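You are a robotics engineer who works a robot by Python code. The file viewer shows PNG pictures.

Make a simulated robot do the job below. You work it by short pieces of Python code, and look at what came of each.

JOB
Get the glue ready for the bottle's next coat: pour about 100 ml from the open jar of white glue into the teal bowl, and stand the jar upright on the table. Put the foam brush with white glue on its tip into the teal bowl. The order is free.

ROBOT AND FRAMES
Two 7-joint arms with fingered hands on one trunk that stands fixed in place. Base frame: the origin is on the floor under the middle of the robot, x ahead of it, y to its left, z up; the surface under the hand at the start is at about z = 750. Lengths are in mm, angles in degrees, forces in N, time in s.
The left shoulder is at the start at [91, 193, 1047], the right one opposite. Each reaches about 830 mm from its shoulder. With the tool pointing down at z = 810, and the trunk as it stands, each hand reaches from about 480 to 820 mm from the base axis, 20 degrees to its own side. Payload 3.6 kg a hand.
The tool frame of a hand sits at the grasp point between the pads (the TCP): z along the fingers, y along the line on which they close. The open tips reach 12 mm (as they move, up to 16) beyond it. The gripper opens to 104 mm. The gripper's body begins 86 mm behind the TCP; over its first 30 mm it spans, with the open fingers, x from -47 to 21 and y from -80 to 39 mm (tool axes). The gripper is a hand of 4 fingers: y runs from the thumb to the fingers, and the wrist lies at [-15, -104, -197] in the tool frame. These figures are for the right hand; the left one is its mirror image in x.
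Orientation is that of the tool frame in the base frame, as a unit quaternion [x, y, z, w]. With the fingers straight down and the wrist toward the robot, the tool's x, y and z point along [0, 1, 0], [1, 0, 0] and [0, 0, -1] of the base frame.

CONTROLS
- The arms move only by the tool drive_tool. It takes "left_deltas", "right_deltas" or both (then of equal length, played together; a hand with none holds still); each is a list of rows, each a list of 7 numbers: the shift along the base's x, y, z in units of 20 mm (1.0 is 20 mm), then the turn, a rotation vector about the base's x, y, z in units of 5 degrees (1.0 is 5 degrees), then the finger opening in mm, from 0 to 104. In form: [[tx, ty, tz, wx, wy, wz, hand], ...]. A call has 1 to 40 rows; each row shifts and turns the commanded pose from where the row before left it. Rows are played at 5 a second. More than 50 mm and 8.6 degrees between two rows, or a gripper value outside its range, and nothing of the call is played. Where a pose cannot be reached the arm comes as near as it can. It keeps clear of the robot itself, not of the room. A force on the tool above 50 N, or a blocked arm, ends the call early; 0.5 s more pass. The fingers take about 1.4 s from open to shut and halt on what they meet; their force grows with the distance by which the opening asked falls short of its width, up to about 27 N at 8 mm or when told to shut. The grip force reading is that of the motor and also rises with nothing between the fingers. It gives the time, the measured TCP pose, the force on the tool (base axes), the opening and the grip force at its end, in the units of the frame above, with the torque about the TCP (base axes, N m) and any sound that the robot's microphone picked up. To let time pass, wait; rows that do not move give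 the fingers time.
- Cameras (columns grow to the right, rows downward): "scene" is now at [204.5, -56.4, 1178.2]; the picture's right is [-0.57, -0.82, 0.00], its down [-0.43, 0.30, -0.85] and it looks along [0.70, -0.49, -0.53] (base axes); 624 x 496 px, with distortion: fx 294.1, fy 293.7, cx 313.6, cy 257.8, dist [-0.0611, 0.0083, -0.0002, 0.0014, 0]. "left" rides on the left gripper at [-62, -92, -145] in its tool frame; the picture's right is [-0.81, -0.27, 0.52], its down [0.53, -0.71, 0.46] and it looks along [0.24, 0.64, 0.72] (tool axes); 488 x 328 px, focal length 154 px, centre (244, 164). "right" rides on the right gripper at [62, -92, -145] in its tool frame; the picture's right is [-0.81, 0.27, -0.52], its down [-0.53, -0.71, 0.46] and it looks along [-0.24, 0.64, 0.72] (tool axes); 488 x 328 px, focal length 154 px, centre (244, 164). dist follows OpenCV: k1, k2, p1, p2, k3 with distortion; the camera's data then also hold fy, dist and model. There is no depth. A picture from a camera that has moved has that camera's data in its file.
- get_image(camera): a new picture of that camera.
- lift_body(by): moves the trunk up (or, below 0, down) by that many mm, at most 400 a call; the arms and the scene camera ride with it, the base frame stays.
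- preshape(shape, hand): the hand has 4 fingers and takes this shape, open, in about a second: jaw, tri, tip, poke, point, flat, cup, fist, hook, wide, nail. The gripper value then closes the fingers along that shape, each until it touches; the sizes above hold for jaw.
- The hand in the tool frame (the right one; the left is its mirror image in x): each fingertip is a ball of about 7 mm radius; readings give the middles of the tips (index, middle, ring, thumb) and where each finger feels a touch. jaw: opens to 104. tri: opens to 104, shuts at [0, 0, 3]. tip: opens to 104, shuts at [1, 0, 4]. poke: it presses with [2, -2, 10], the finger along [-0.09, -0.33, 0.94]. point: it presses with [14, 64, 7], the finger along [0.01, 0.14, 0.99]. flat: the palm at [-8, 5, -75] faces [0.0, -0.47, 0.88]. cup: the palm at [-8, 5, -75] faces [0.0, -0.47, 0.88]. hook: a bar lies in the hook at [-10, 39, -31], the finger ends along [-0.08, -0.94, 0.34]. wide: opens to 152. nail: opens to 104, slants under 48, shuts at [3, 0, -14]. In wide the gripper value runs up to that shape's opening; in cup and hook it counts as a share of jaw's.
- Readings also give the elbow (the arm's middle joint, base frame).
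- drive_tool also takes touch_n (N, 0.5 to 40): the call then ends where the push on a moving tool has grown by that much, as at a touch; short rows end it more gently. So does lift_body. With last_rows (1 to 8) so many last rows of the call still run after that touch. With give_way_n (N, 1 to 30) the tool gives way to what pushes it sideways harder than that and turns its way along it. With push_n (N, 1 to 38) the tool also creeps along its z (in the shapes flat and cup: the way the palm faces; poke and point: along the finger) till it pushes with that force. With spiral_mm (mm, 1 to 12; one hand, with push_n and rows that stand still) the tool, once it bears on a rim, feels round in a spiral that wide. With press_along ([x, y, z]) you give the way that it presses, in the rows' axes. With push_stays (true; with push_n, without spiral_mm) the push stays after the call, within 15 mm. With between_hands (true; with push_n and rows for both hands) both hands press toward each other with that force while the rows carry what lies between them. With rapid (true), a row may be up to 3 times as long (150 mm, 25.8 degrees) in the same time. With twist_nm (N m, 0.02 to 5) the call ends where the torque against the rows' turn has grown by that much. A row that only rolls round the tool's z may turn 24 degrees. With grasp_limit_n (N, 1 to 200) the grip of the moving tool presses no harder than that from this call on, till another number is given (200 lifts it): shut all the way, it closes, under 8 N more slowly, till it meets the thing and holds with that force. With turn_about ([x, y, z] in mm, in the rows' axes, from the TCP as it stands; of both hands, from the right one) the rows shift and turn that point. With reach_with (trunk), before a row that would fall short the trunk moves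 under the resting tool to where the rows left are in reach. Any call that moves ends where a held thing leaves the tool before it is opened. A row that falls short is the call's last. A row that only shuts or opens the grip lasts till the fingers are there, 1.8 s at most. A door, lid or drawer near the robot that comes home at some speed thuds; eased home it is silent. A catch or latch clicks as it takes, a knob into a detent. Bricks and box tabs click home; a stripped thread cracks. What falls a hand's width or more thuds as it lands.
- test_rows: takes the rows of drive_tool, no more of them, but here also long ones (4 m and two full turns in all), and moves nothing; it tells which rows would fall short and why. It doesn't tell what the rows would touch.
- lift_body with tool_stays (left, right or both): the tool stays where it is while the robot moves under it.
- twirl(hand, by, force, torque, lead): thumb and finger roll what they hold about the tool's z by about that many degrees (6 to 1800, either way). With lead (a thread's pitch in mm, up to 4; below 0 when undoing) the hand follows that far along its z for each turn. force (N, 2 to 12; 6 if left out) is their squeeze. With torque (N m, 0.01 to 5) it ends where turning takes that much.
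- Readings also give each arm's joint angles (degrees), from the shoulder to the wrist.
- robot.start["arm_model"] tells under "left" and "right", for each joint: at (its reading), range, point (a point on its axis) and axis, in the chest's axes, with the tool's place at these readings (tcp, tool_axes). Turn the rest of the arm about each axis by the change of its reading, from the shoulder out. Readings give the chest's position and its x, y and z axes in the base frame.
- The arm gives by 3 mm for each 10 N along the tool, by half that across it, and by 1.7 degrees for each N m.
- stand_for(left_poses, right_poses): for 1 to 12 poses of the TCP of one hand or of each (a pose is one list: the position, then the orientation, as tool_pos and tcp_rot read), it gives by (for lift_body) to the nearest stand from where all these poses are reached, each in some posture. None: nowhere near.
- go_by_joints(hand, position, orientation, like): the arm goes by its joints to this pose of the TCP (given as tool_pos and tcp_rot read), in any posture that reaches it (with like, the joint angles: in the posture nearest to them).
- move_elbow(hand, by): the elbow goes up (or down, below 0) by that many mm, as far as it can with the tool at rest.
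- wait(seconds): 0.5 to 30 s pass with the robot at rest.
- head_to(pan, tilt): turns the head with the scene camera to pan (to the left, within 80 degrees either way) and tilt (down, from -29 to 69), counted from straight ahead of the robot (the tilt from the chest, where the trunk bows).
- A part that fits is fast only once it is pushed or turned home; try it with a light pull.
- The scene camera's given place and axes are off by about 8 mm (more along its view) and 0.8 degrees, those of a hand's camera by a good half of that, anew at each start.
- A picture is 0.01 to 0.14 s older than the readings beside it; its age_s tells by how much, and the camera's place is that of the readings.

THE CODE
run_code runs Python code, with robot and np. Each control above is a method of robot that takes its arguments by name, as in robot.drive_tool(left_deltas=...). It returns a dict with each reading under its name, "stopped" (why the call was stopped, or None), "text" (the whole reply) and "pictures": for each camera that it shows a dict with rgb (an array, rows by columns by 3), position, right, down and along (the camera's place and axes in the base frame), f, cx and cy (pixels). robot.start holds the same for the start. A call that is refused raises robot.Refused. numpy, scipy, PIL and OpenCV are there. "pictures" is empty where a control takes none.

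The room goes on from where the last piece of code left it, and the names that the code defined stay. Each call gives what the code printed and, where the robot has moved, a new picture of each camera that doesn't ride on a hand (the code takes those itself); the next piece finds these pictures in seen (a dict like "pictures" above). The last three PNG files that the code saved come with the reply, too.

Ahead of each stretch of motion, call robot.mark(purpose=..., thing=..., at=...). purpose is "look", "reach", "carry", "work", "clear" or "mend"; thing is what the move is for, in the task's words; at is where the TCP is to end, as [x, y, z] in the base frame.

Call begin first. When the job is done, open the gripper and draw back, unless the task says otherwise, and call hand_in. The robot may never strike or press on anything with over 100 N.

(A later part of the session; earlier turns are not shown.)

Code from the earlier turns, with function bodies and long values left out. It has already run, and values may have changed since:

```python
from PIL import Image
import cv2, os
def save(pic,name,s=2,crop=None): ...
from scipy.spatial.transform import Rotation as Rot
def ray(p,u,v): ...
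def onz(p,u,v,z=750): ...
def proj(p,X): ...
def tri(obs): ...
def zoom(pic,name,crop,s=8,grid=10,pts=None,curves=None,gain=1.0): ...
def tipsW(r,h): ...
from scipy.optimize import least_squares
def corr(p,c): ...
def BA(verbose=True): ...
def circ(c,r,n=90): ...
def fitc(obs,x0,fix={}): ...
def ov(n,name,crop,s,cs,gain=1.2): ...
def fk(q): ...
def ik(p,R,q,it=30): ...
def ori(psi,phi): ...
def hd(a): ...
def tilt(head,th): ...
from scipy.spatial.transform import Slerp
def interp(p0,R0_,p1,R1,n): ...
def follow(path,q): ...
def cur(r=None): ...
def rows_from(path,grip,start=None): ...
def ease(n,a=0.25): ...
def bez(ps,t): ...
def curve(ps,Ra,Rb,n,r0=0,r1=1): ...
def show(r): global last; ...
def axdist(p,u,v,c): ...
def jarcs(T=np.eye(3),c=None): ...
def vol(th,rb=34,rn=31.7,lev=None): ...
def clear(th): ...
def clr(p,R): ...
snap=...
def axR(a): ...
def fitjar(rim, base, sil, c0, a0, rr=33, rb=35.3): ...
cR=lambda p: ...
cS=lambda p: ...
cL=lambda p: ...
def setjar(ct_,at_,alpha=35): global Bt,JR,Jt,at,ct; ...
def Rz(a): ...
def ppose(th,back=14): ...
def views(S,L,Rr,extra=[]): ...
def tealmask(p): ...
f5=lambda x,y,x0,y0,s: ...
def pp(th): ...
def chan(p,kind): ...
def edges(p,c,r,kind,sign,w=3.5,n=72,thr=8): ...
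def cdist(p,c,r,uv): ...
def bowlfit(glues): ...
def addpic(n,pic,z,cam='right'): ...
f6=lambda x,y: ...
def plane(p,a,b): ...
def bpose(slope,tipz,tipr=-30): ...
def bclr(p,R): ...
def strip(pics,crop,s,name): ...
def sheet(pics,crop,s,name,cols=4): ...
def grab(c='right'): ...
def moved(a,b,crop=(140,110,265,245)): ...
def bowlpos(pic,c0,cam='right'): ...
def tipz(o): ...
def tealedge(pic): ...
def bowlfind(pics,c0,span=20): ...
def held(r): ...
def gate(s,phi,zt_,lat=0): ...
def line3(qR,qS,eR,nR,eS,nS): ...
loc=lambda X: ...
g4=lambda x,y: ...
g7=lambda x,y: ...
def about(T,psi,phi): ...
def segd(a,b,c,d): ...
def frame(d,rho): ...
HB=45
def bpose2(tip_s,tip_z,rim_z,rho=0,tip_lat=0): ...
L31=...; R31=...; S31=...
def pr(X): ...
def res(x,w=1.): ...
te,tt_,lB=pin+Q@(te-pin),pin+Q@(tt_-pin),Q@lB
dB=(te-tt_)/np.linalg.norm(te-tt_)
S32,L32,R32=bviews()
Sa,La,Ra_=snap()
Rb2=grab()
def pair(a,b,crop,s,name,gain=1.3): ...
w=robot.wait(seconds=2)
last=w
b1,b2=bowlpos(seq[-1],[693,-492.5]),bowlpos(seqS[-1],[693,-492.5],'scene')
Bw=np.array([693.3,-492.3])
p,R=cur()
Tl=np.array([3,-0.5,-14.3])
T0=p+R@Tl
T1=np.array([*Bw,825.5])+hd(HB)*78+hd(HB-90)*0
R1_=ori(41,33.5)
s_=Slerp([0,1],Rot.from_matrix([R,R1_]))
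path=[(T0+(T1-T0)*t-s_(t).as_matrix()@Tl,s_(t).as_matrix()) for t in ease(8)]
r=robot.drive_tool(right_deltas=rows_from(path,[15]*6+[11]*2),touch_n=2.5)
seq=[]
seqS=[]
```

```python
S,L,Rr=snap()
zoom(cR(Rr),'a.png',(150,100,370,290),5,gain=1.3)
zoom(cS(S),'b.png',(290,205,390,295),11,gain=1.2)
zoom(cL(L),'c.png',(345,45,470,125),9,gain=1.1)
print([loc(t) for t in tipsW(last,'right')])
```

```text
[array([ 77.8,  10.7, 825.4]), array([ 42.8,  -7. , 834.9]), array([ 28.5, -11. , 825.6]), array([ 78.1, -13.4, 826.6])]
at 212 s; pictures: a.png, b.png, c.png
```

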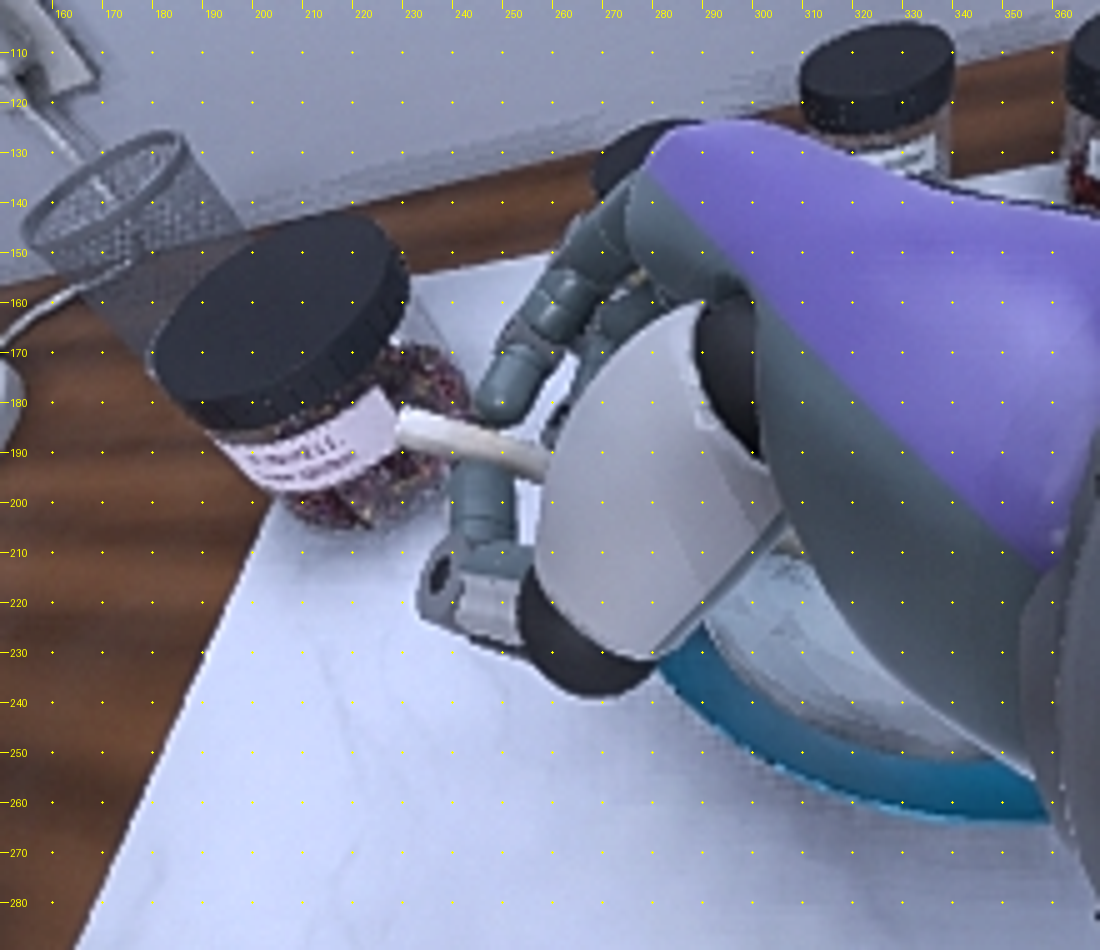

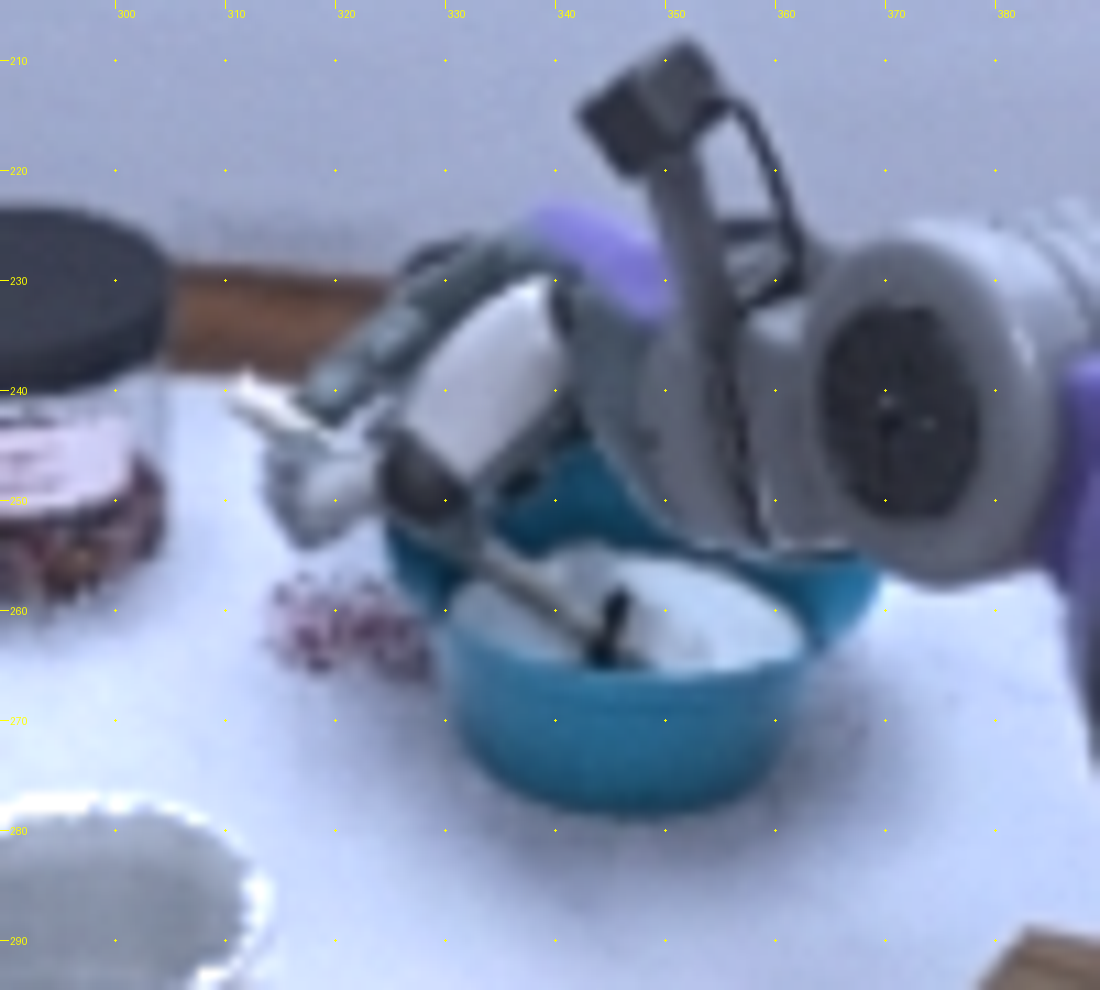

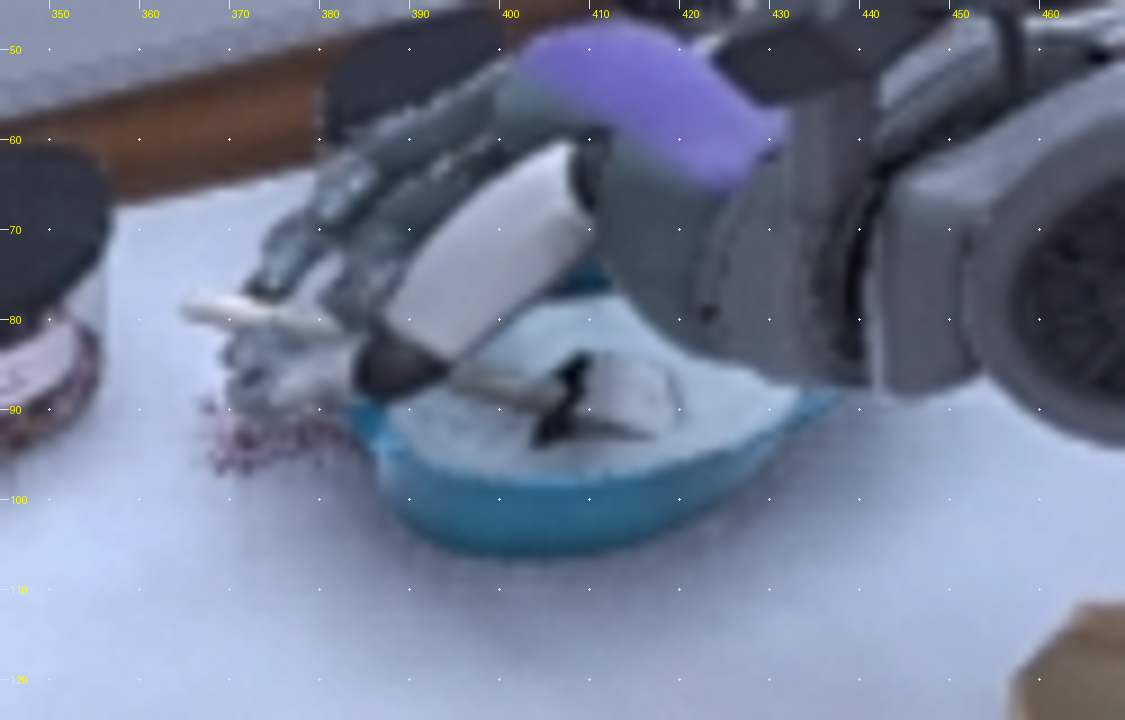

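```python
robot.mark(purpose='mend',thing='foam brush with white glue on its tip',at=[756,-429.5,815])
r=robot.drive_tool(right_deltas=[[0,0,0,0,0,0,0]],grasp_limit_n=6);show(r);print(held(r))
S,L,Rr=snap()
zoom(cR(Rr),'a.png',(150,100,370,290),5,gain=1.3)
zoom(cS(S),'b.png',(290,205,390,295),11,gain=1.2)
zoom(cL(L),'c.png',(345,45,470,125),9,gain=1.1)
print([loc(t) for t in tipsW(last,'right')])
```

```text
{'stopped': None, 'time': 213.2, 'right_tool_pos': [755.9, -429.5, 814.6], 'right_tcp_rot': [0.826, 0.309, 0.441, -0.166], 'right_wrist_force': [-0.2, 1.1, 0.7], 'right_mean force': [0.2, -0.28, 0.52], 'right_ft_torque': [0.02, -0.01, -0.01], 'right_grip_width': 5.4, 'right_finger_force': 5.5, 'right_shape': 'nail', 'right_fingertips': [[3.6, 8.0, -14.7], [-8.8, -3.7, -50.1], [-24.8, -7.0, -59.3], [2.3, -11.6, -16.6]], 'right_touch': [[3.2, 2.6, -12.5], None, None, [2.9, -5.4, -13.6]], 'right_joint angles': [85.3, 49.1, -39.0, 56.2, 65.6, -26.8, 60.9], 'right_elbow': [268.3, -418.1, 924.1], 'chest position': [72.9, 0.4, 1058.7]}
["right joints allow a turn about the tool's z of: [60.0, 0.0]"]
True
[array([ 77.9,   7.2, 825.7]), array([ 42.5,  -7. , 835.1]), array([ 26.2, -11.4, 827. ]), array([ 77. , -12.6, 825.8])]
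at 213 s; pictures: scene, a.png, b.png, c.png
```

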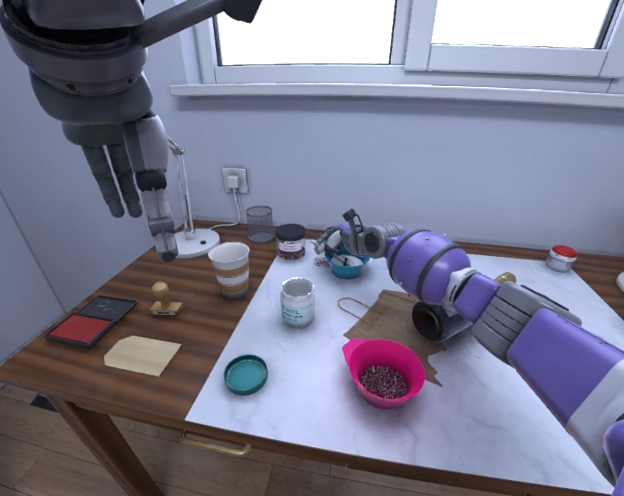

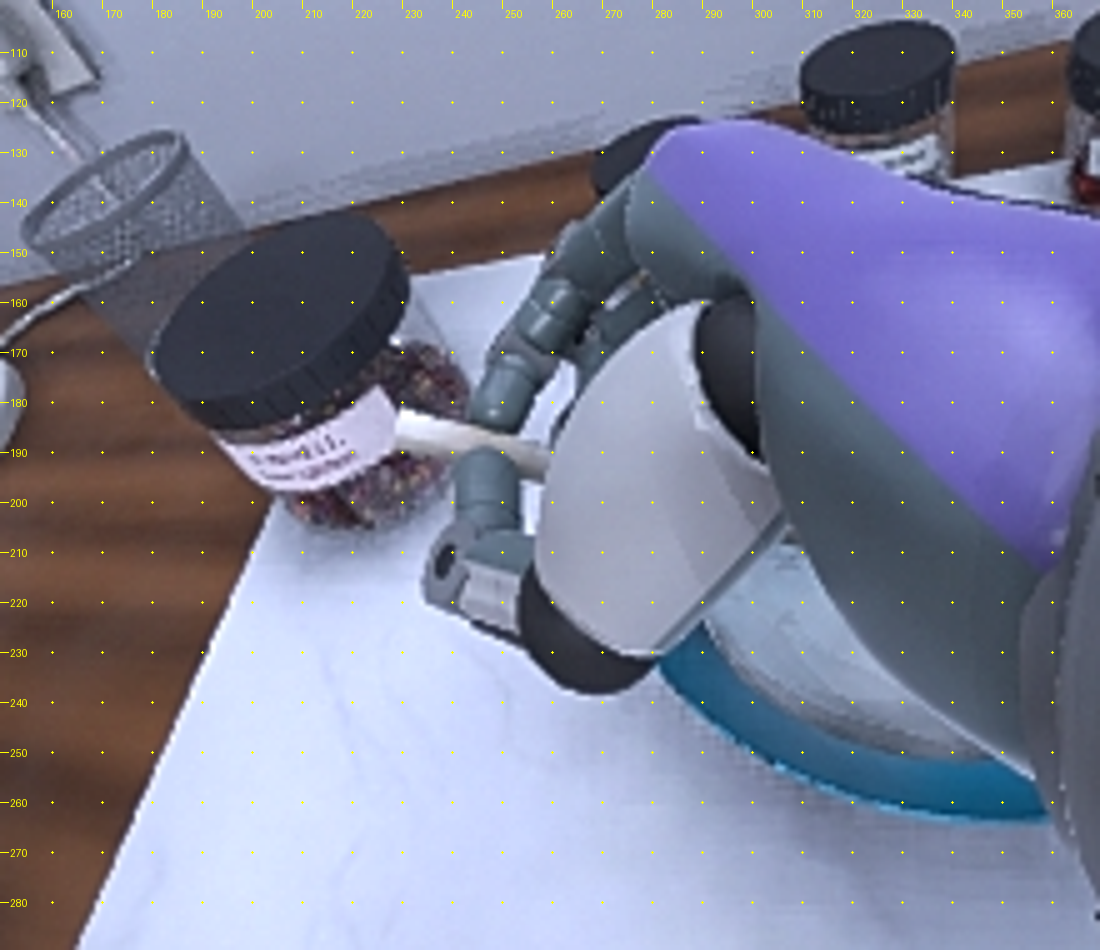

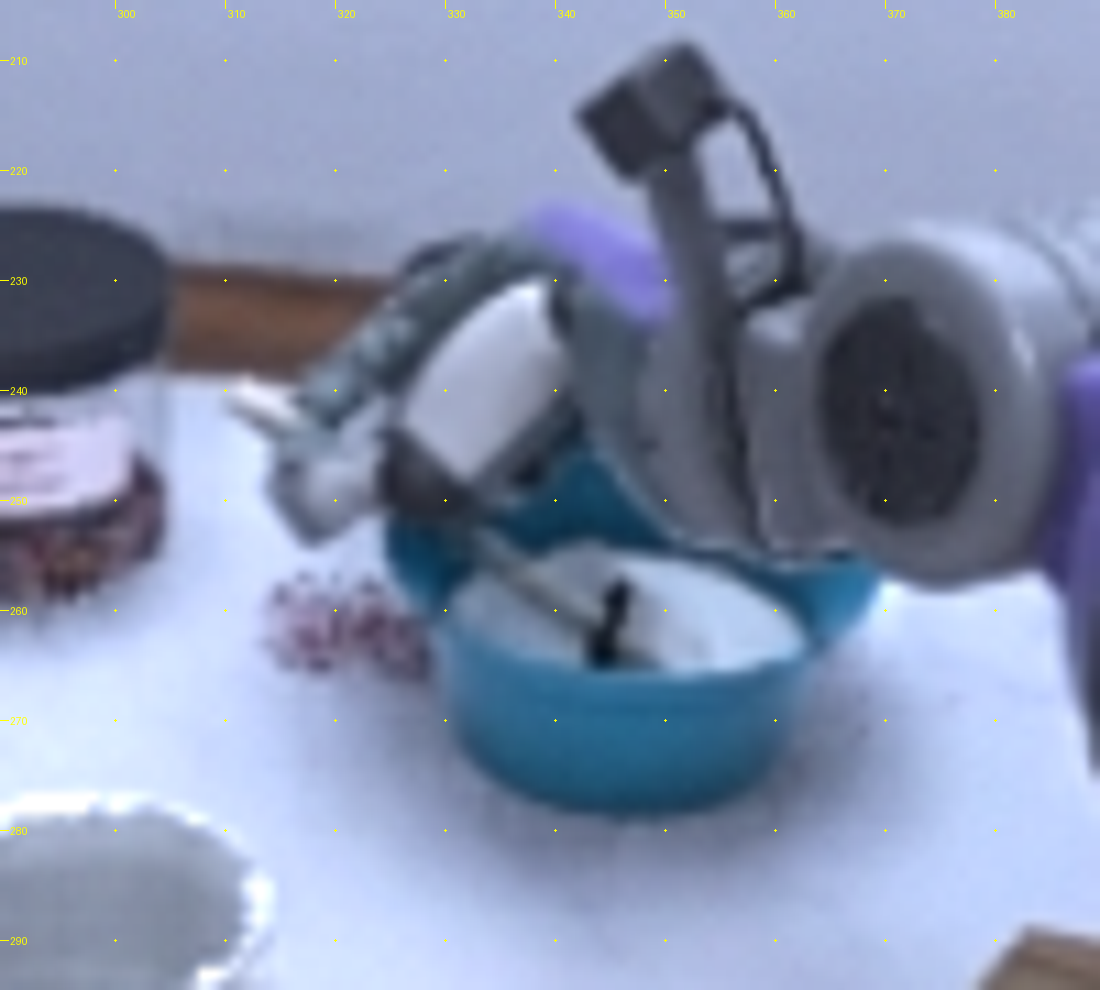

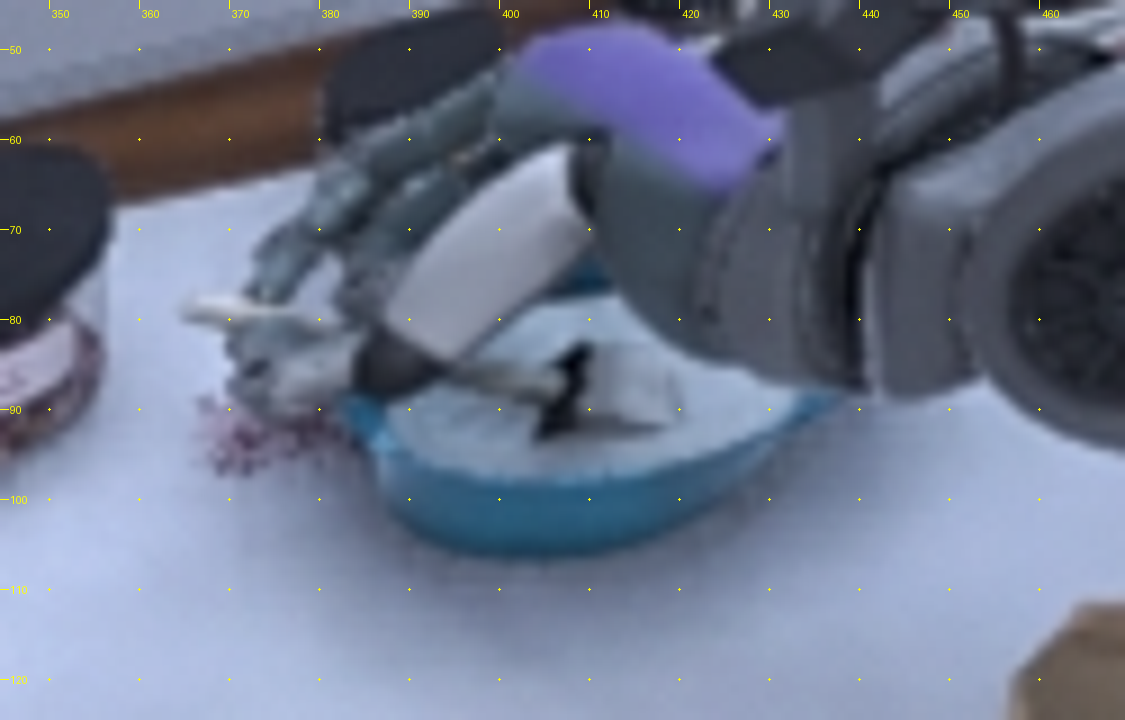

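```python
qR,qS,qL=cR(Rr),cS(S),cL(L)
E,res=tri([(qR,229.1,184.9),(qS,310.6,240.1),(qL,365.2,78.9)]);print('end',loc(E),res)
N,res=tri([(qS,345,261.3),(qL,407,88)]);print('neck',loc(N),res)
p,R=cur();Pn=p+R@np.array([3.05,-1.4,-13]);print('pinch',loc(Pn))
for nm,(a,b) in {'c1':((622,585),(585,345)),'c2':((598,665),(540,438))}.items():
    X,res=tri([(qS,290+a[0]/11-.5,205+a[1]/11-.5),(qL,345+b[0]/9-.5,45+b[1]/9-.5)]);print(nm,loc(X),res)
print('old model',te,tt_,lB,dB)
print([loc(x) for x in np.array([te,tt_])@R.T+p])
print(np.linalg.norm(E-N))
print(bowlpos(Rr,Bw))
for z in (772,775,778): print(z,loc(onz(qL,419.2,88.6,z)),loc(onz(qL,407,88,z+12)))
```

```text
end [ 97.5  -1.6 833.1] [array([-0.2, -0.6]), array([-0.2,  0. ]), array([0.2, 0.2])]
neck [  5.5   6.2 774.6] [array([-0.1,  0. ]), array([ 0.1, -0.1])]
pinch [ 79.7  -2.1 824.4]
c1 [  3.2  18.4 779.4] [array([ 0.2, -0.1]), array([-0.3,  0.2])]
c2 [  8.   -7.1 770.7] [array([-0.4,  0.2]), array([ 0.6, -0.3])]
old model [30.57804849 -0.18333827  1.4140186 ] [-107.82495161   -2.91600667  -53.73763986] [-0.12187174  0.95833234  0.25835324] [0.92880466 0.01833858 0.37011566]
[array([106.8,   1. , 839.2]), array([-15.5, -10.3, 754.8])]
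109.30473449723169
(array([ 693.8, -492.1]), 14)
772 [-17.5   1.  772. ] [  6.9  -4.  784. ]
775 [-17.   -2.1 775. ] [  7.2  -7.2 787. ]
778 [-16.5  -5.3 778. ] [  7.6 -10.4 790. ]
at 213 s; pictures: none, as the robot has not moved
```

```python
Tl=np.array([3.05,-1.4,-13])
p,R=cur();P0=p+R@Tl
P1=np.array([*Bw,819.])+hd(HB)*86+hd(HB-90)*(-2)
path=[about(P0+(P1-P0)*min(1,t*1.0),41,33.5+21*t) for t in ease(10)]
rows=rows_from(path,0)
print(robot.test_rows(right_deltas=rows)['text'][:300])
robot.mark(purpose='mend',thing='foam brush with white glue on its tip',at=[float(x) for x in path[-1][0]])
r=robot.drive_tool(right_deltas=rows,grasp_limit_n=6);show(r);print(held(r))
S,L,Rr=snap()
zoom(cR(Rr),'a.png',(190,130,390,300),6,gain=1.3)
zoom(cS(S),'b.png',(295,215,385,290),12,gain=1.2)
zoom(cL(L),'c.png',(350,50,460,120),10,gain=1.1)
print([loc(t) for t in tipsW(last,'right')],bowlpos(Rr,Bw))
```

```text
rows 10 max mm 1.1 deg 2.6
every row is in reach
right fingertips at the last pose, as now bent (base frame): [[760.0, -437.0, 820.0], [727.0, -450.0, 844.0], [711.0, -460.0, 841.0], [746.0, -424.0, 821.0]]
{'stopped': None, 'time': 215.7, 'right_tool_pos': [759.1, -428.9, 807.0], 'right_tcp_rot': [0.891, 0.334, 0.287, -0.108], 'right_wrist_force': [-0.4, 0.8, 0.9], 'right_ft_torque': [-0.01, 0.02, 0.02], 'right_grip_width': 5.3, 'right_finger_force': 6.5, 'right_shape': 'nail', 'right_fingertips': [[3.6, 8.0, -14.7], [-9.3, -2.4, -59.2], [-24.8, -4.3, -66.2], [2.3, -11.6, -16.6]], 'right_touch': [[4.3, 3.6, -13.3], None, None, [3.1, -5.0, -14.7]], 'right_joint angles': [96.5, 44.9, -46.3, 51.8, 50.7, -45.2, 63.1], 'right_elbow': [307.5, -396.9, 951.5], 'chest position': [73.0, 0.4, 1058.7]}
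["right joints allow a turn about the tool's z of: [40.0, -20.0]"]
True
[array([ 85.2,   9.3, 821. ]), array([ 49.5,  -3.5, 849.6]), array([ 33. ,  -6.6, 846.3]), array([ 84.3, -10.4, 821.8])] (array([ 692.3, -491.9]), 18)
at 216 s; pictures: scene, a.png, b.png, c.png
```

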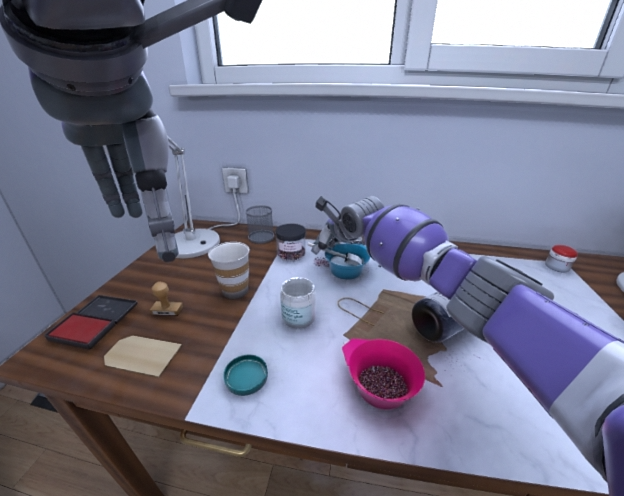

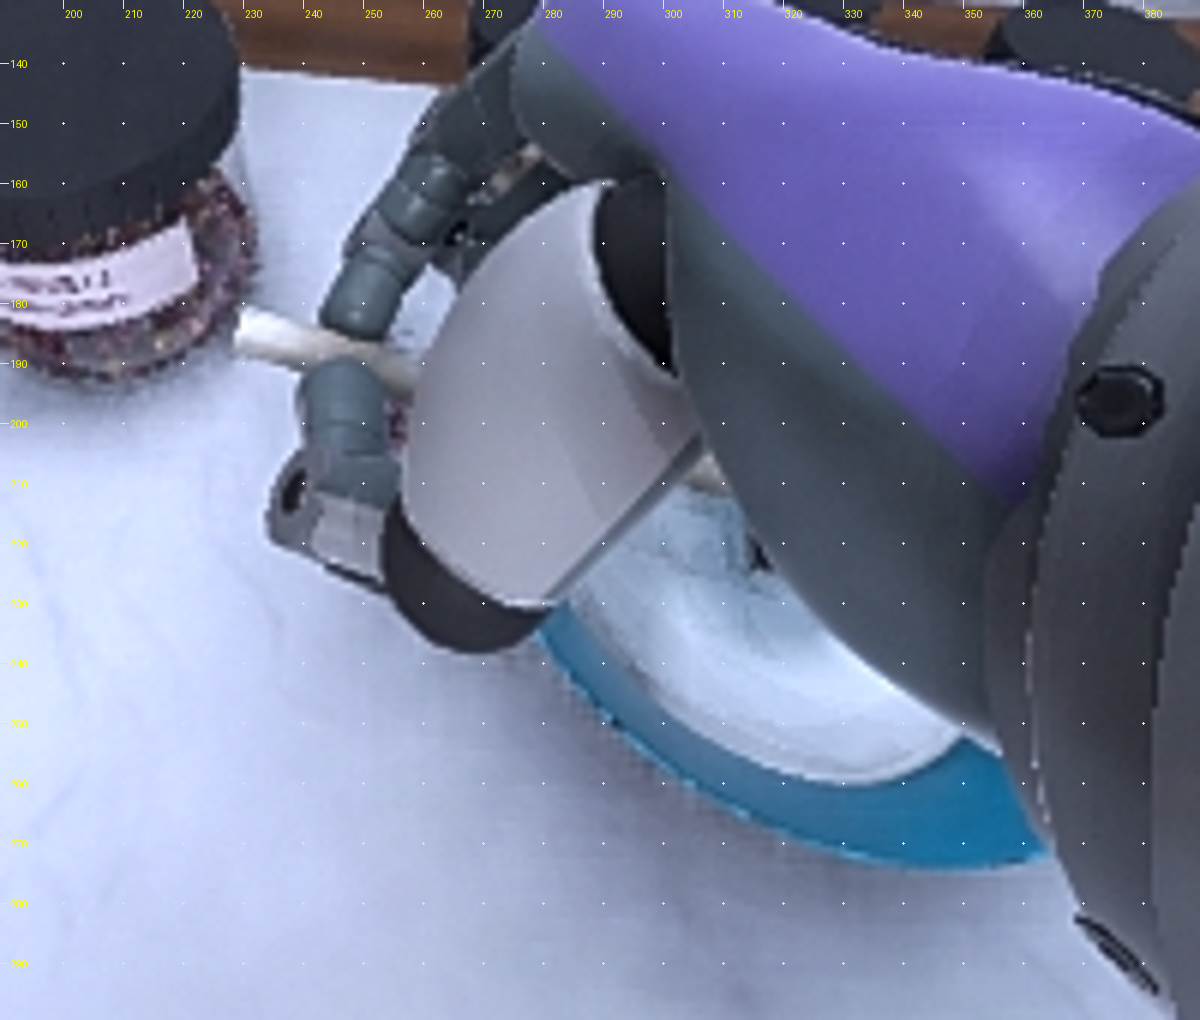

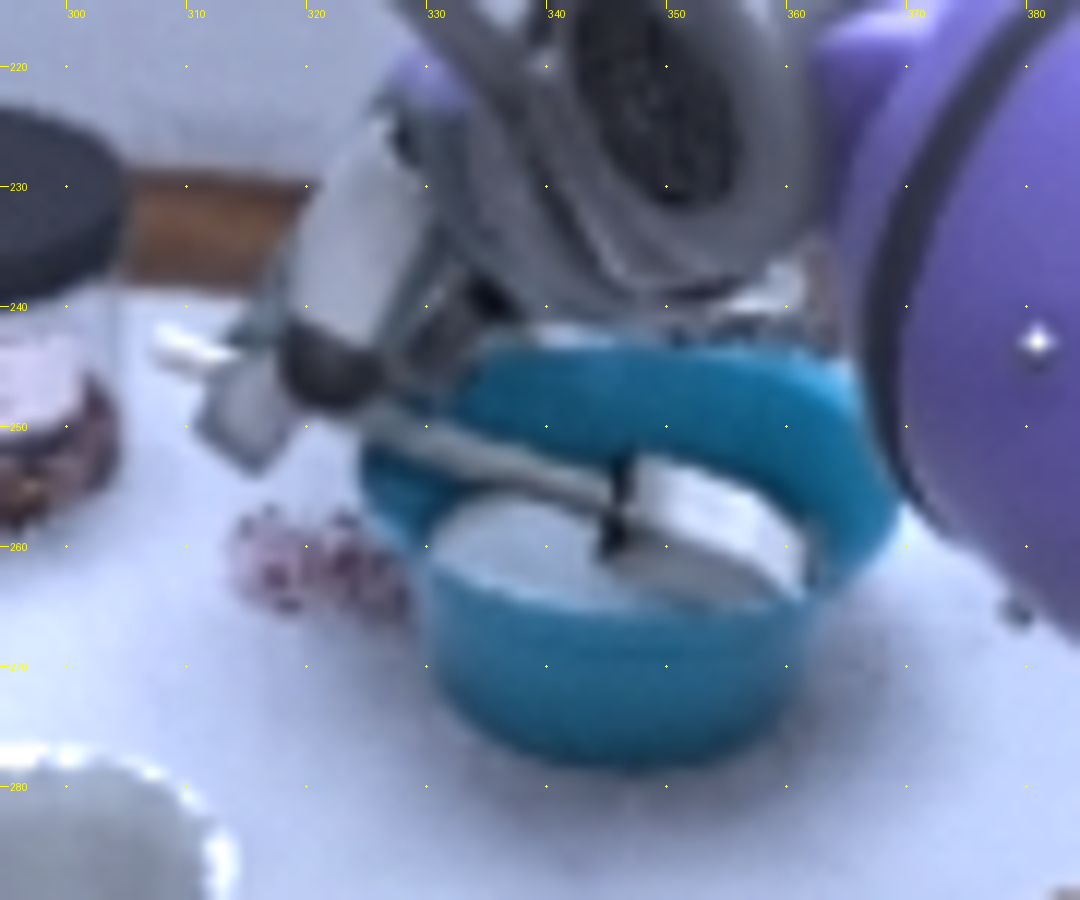

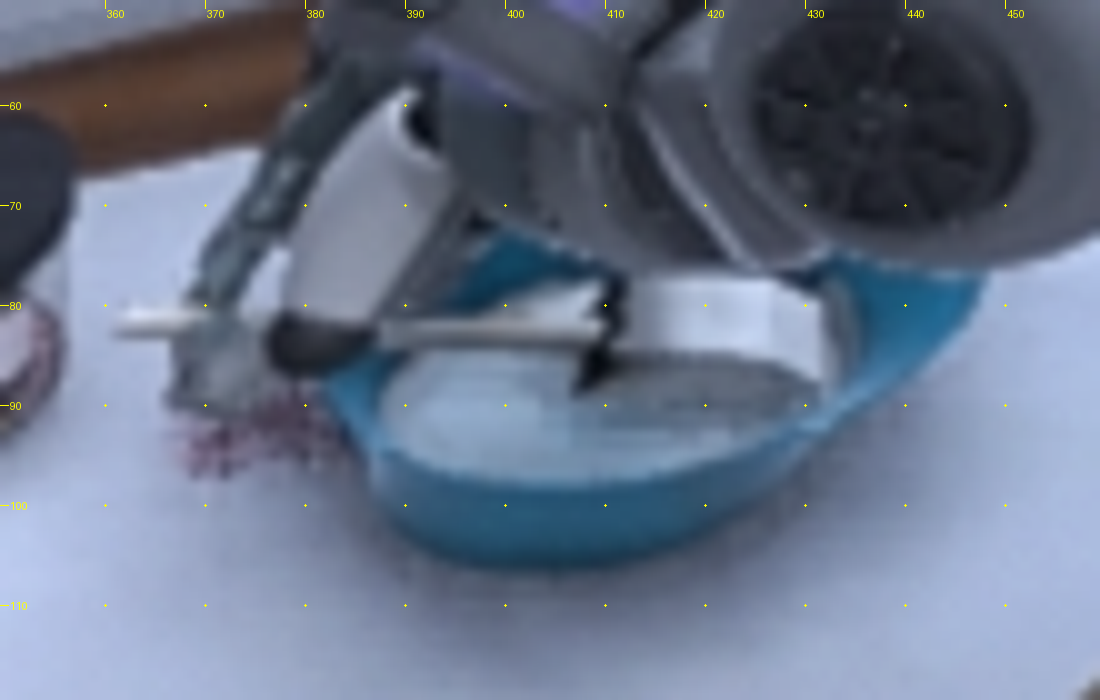

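```python
qR,qS,qL=cR(Rr),cS(S),cL(L)
E,res=tri([(qR,229.2,184),(qS,307.4,243.3),(qL,361,81.7)]);print('end',loc(E),res)
N,res=tri([(qS,345.5,255.9),(qL,409.7,82.8)]);print('neck',loc(N),res)
for nm,(a,b) in {'far':((361.8,259.9),(431.7,80)),'near':((361.2,264.3),(432,88.7))}.items():
    X,res=tri([(qS,*a),(qL,*b)]);print(nm,loc(X),res)
p,R=cur();Pn=p+R@Tl;print('pinch',loc(Pn),np.linalg.norm(E-N))
def W(s,lat,z): return np.array([*Bw,z])+hd(HB)*s+hd(HB-90)*lat
def wire(E,d,rho,Ln=105,Lt=149,w=14.5,th=6.5,ch=12):
    l,u=frame(d,rho)
    P=lambda a,b,c:E+d*a+l*b+u*c
    cs=[np.array([P(0,0,0),P(Ln,0,0)])]
    for sg in (1,-1):
        cs.append(np.array([P(Ln,sg*w,th),P(Lt-ch,sg*w,th),P(Lt,sg*w,0),P(Lt-ch,sg*w,-th),P(Ln,sg*w,-th),P(Ln,sg*w,th)]))
    for a,c in ((Ln,th),(Ln,-th),(Lt,0),(Lt-ch,th)): cs.append(np.array([P(a,w,c),P(a,-w,c)]))
    return cs
def draw(cs,pics=None):
    S_,L_,R_=pics or (S,L,Rr)
    bc=[circ([*Bw,801.5],59.5)]+cs
    q=cR(R_);zoom(q,'a.png',(210,160,380,290),7,curves=[proj(q,c) for c in bc],gain=1.3)
    q=cS(S_);zoom(q,'b.png',(300,230,380,285),14,curves=[proj(q,c) for c in bc],gain=1.2)
    q=cL(L_);zoom(q,'c.png',(355,60,455,112),12,curves=[proj(q,c) for c in bc],gain=1.1)
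d=(N-E)/np.linalg.norm(N-E)
print('incl',np.degrees(np.arcsin(-d[2])),'tip',loc(E+149*d))
draw(wire(E,d,0))
```

```text
end [106.3  -0.2 823.1] [array([-0.5, -1.2]), array([-0.2, -0.3]), array([0.5, 0.7])]
neck [  4.5   2.  794.3] [array([ 0.2, -0.1]), array([-0.3,  0.1])]
far [-38.5  25.4 772.6] [array([-0.,  0.]), array([ 0., -0.])]
near [-37.  -18.7 785.8] [array([-0.1,  0.1]), array([ 0.2, -0.1])]
pinch [ 86.3  -0.  819.3] 105.81536646591044
incl 15.76307558380706 tip [-37.    3.  782.6]
at 216 s; pictures: a.png, b.png, c.png
```

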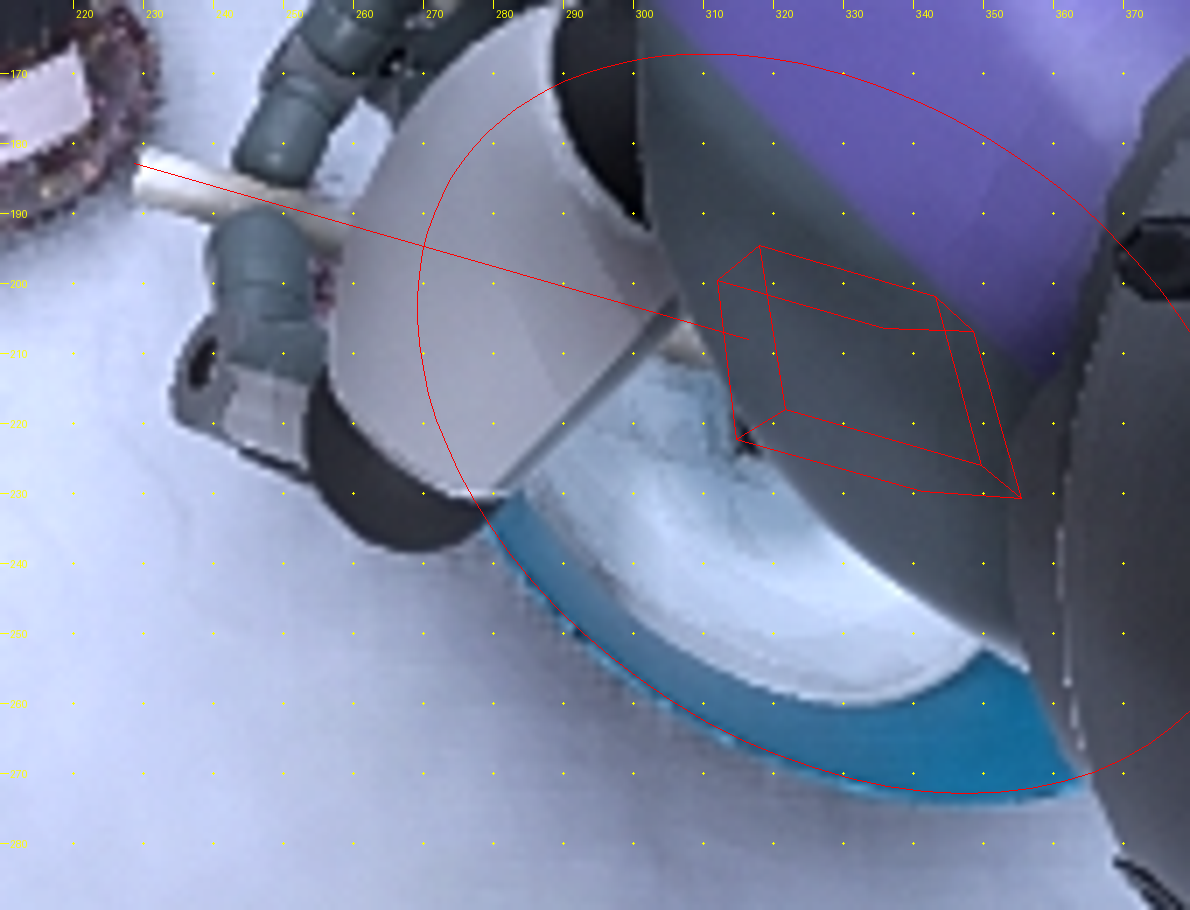

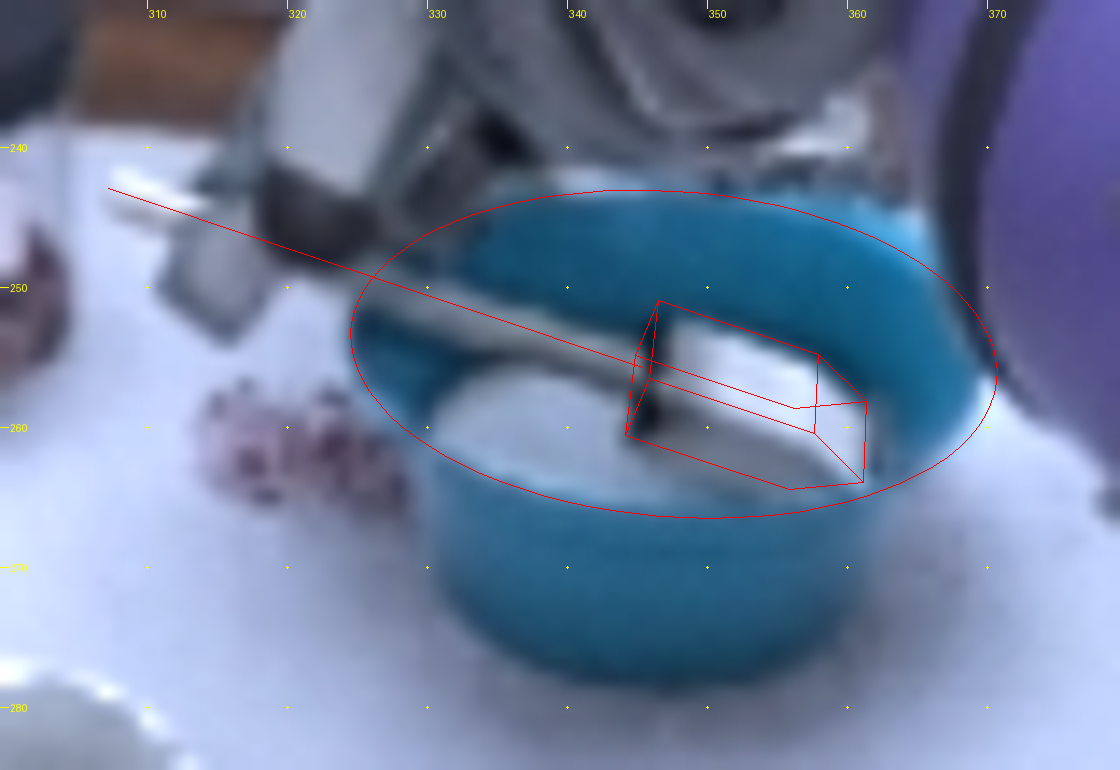

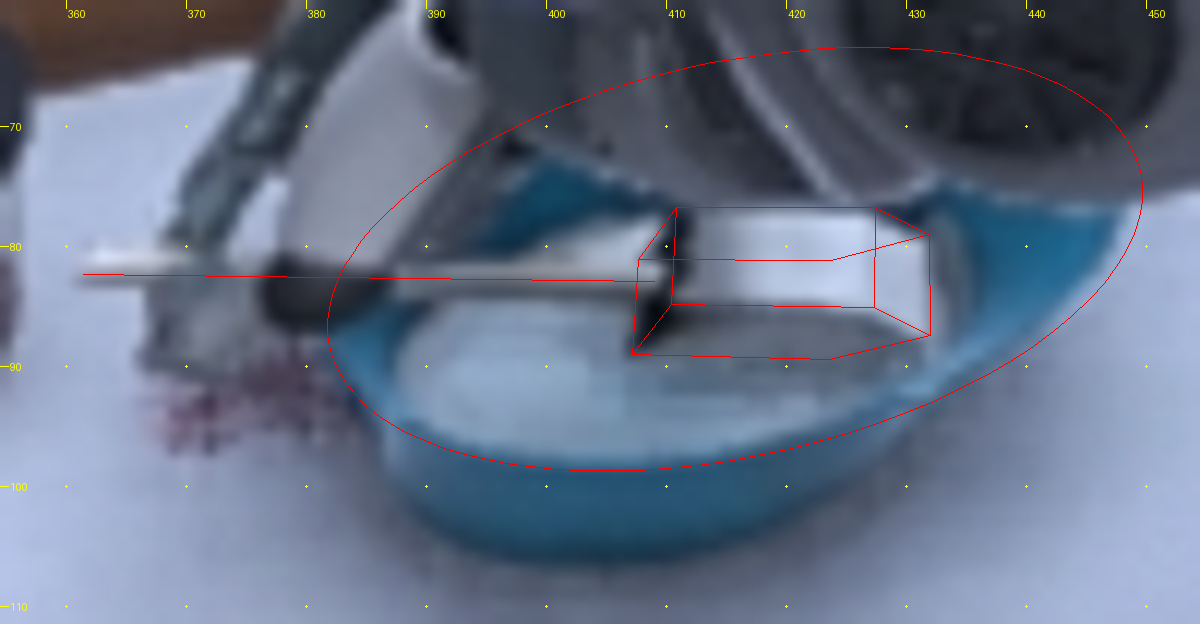

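```python
def resid(x):
    E_=W(*x[:3]);N_=W(*x[3:6]);d_=(N_-E_)/np.linalg.norm(N_-E_);o=[]
    for q,X,u,v,w_ in [(qR,E_,229.2,184,1),(qS,E_,307.4,243.3,1),(qL,E_,361,81.7,1),(qS,N_,345.5,255.9,1),(qL,N_,409.7,82.8,1)]:
        o+=list((proj(q,X)[0]-[u,v])*w_)
    a,b=proj(qR,E_+d_*85)[0],proj(qR,N_)[0];t=(b-a)/np.linalg.norm(b-a);o.append(np.cross(t,np.array([307.8,208.8])-a))
    o.append((np.linalg.norm(N_-E_)-105)*0.3)
    v=Pn-E_;o+=list((v-d_*(v@d_))*0.3)
    return np.array(o)
s=least_squares(resid,[*loc(E),*loc(N)]);print(s.x.round(1),resid(s.x).round(1))
E=W(*s.x[:3]);N=W(*s.x[3:]);d=(N-E)/np.linalg.norm(N-E)
print('incl',np.degrees(np.arcsin(-d[2])),'tip',loc(E+149*d),'at rim',loc(E+d*(s.x[0]-58.5)/abs(d@hd(HB))))
p,R=cur();te=R.T@(E-p);tt_=R.T@(E+149*d-p);dB=-(R.T@d);lB=R.T@frame(d,0)[0]
print(te,tt_,dB,lB)
for a in [(-37,782.5,810),(-43,788,810.5),(-47,788,810.5)]:
    p1,R1=bpose2(*a);print(p1.round(1),(p1-p).round(1),np.degrees(Rot.from_matrix(R1@R.T).as_rotvec()).round(1))
draw(wire(E,d,0))
```

```text
[105.8  -1.  822.9   4.4  -5.3 799.3] [-0.2 -0.5 -0.  -0.1  0.7  0.9  0.1 -0.3  0.1  0.6  0.2 -0.2  0.3 -0.4
  0.3]
incl 13.088837061430317 tip [-39.2  -7.2 789.2] at rim [ 58.5  -3.  811.9]
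[20.82491906 -3.67513708 -4.6361269 ] [-116.65954896   -0.02945547  -61.95741493] [ 0.92271455 -0.02446766  0.38470663] [0.02068594 0.99968847 0.01396603]
[ 761.2 -429.1  807.1] [ 2.1 -0.2  0.1] [ 2.1 -2.1  2.5]
[ 757.9 -432.4  804.5] [-1.2 -3.5 -2.5] [-0.4  0.4  2.5]
[ 755.1 -435.1  803.4] [-4.  -6.2 -3.6] [-0.7  0.8  2.5]
at 216 s; pictures: a.png, b.png, c.png
```

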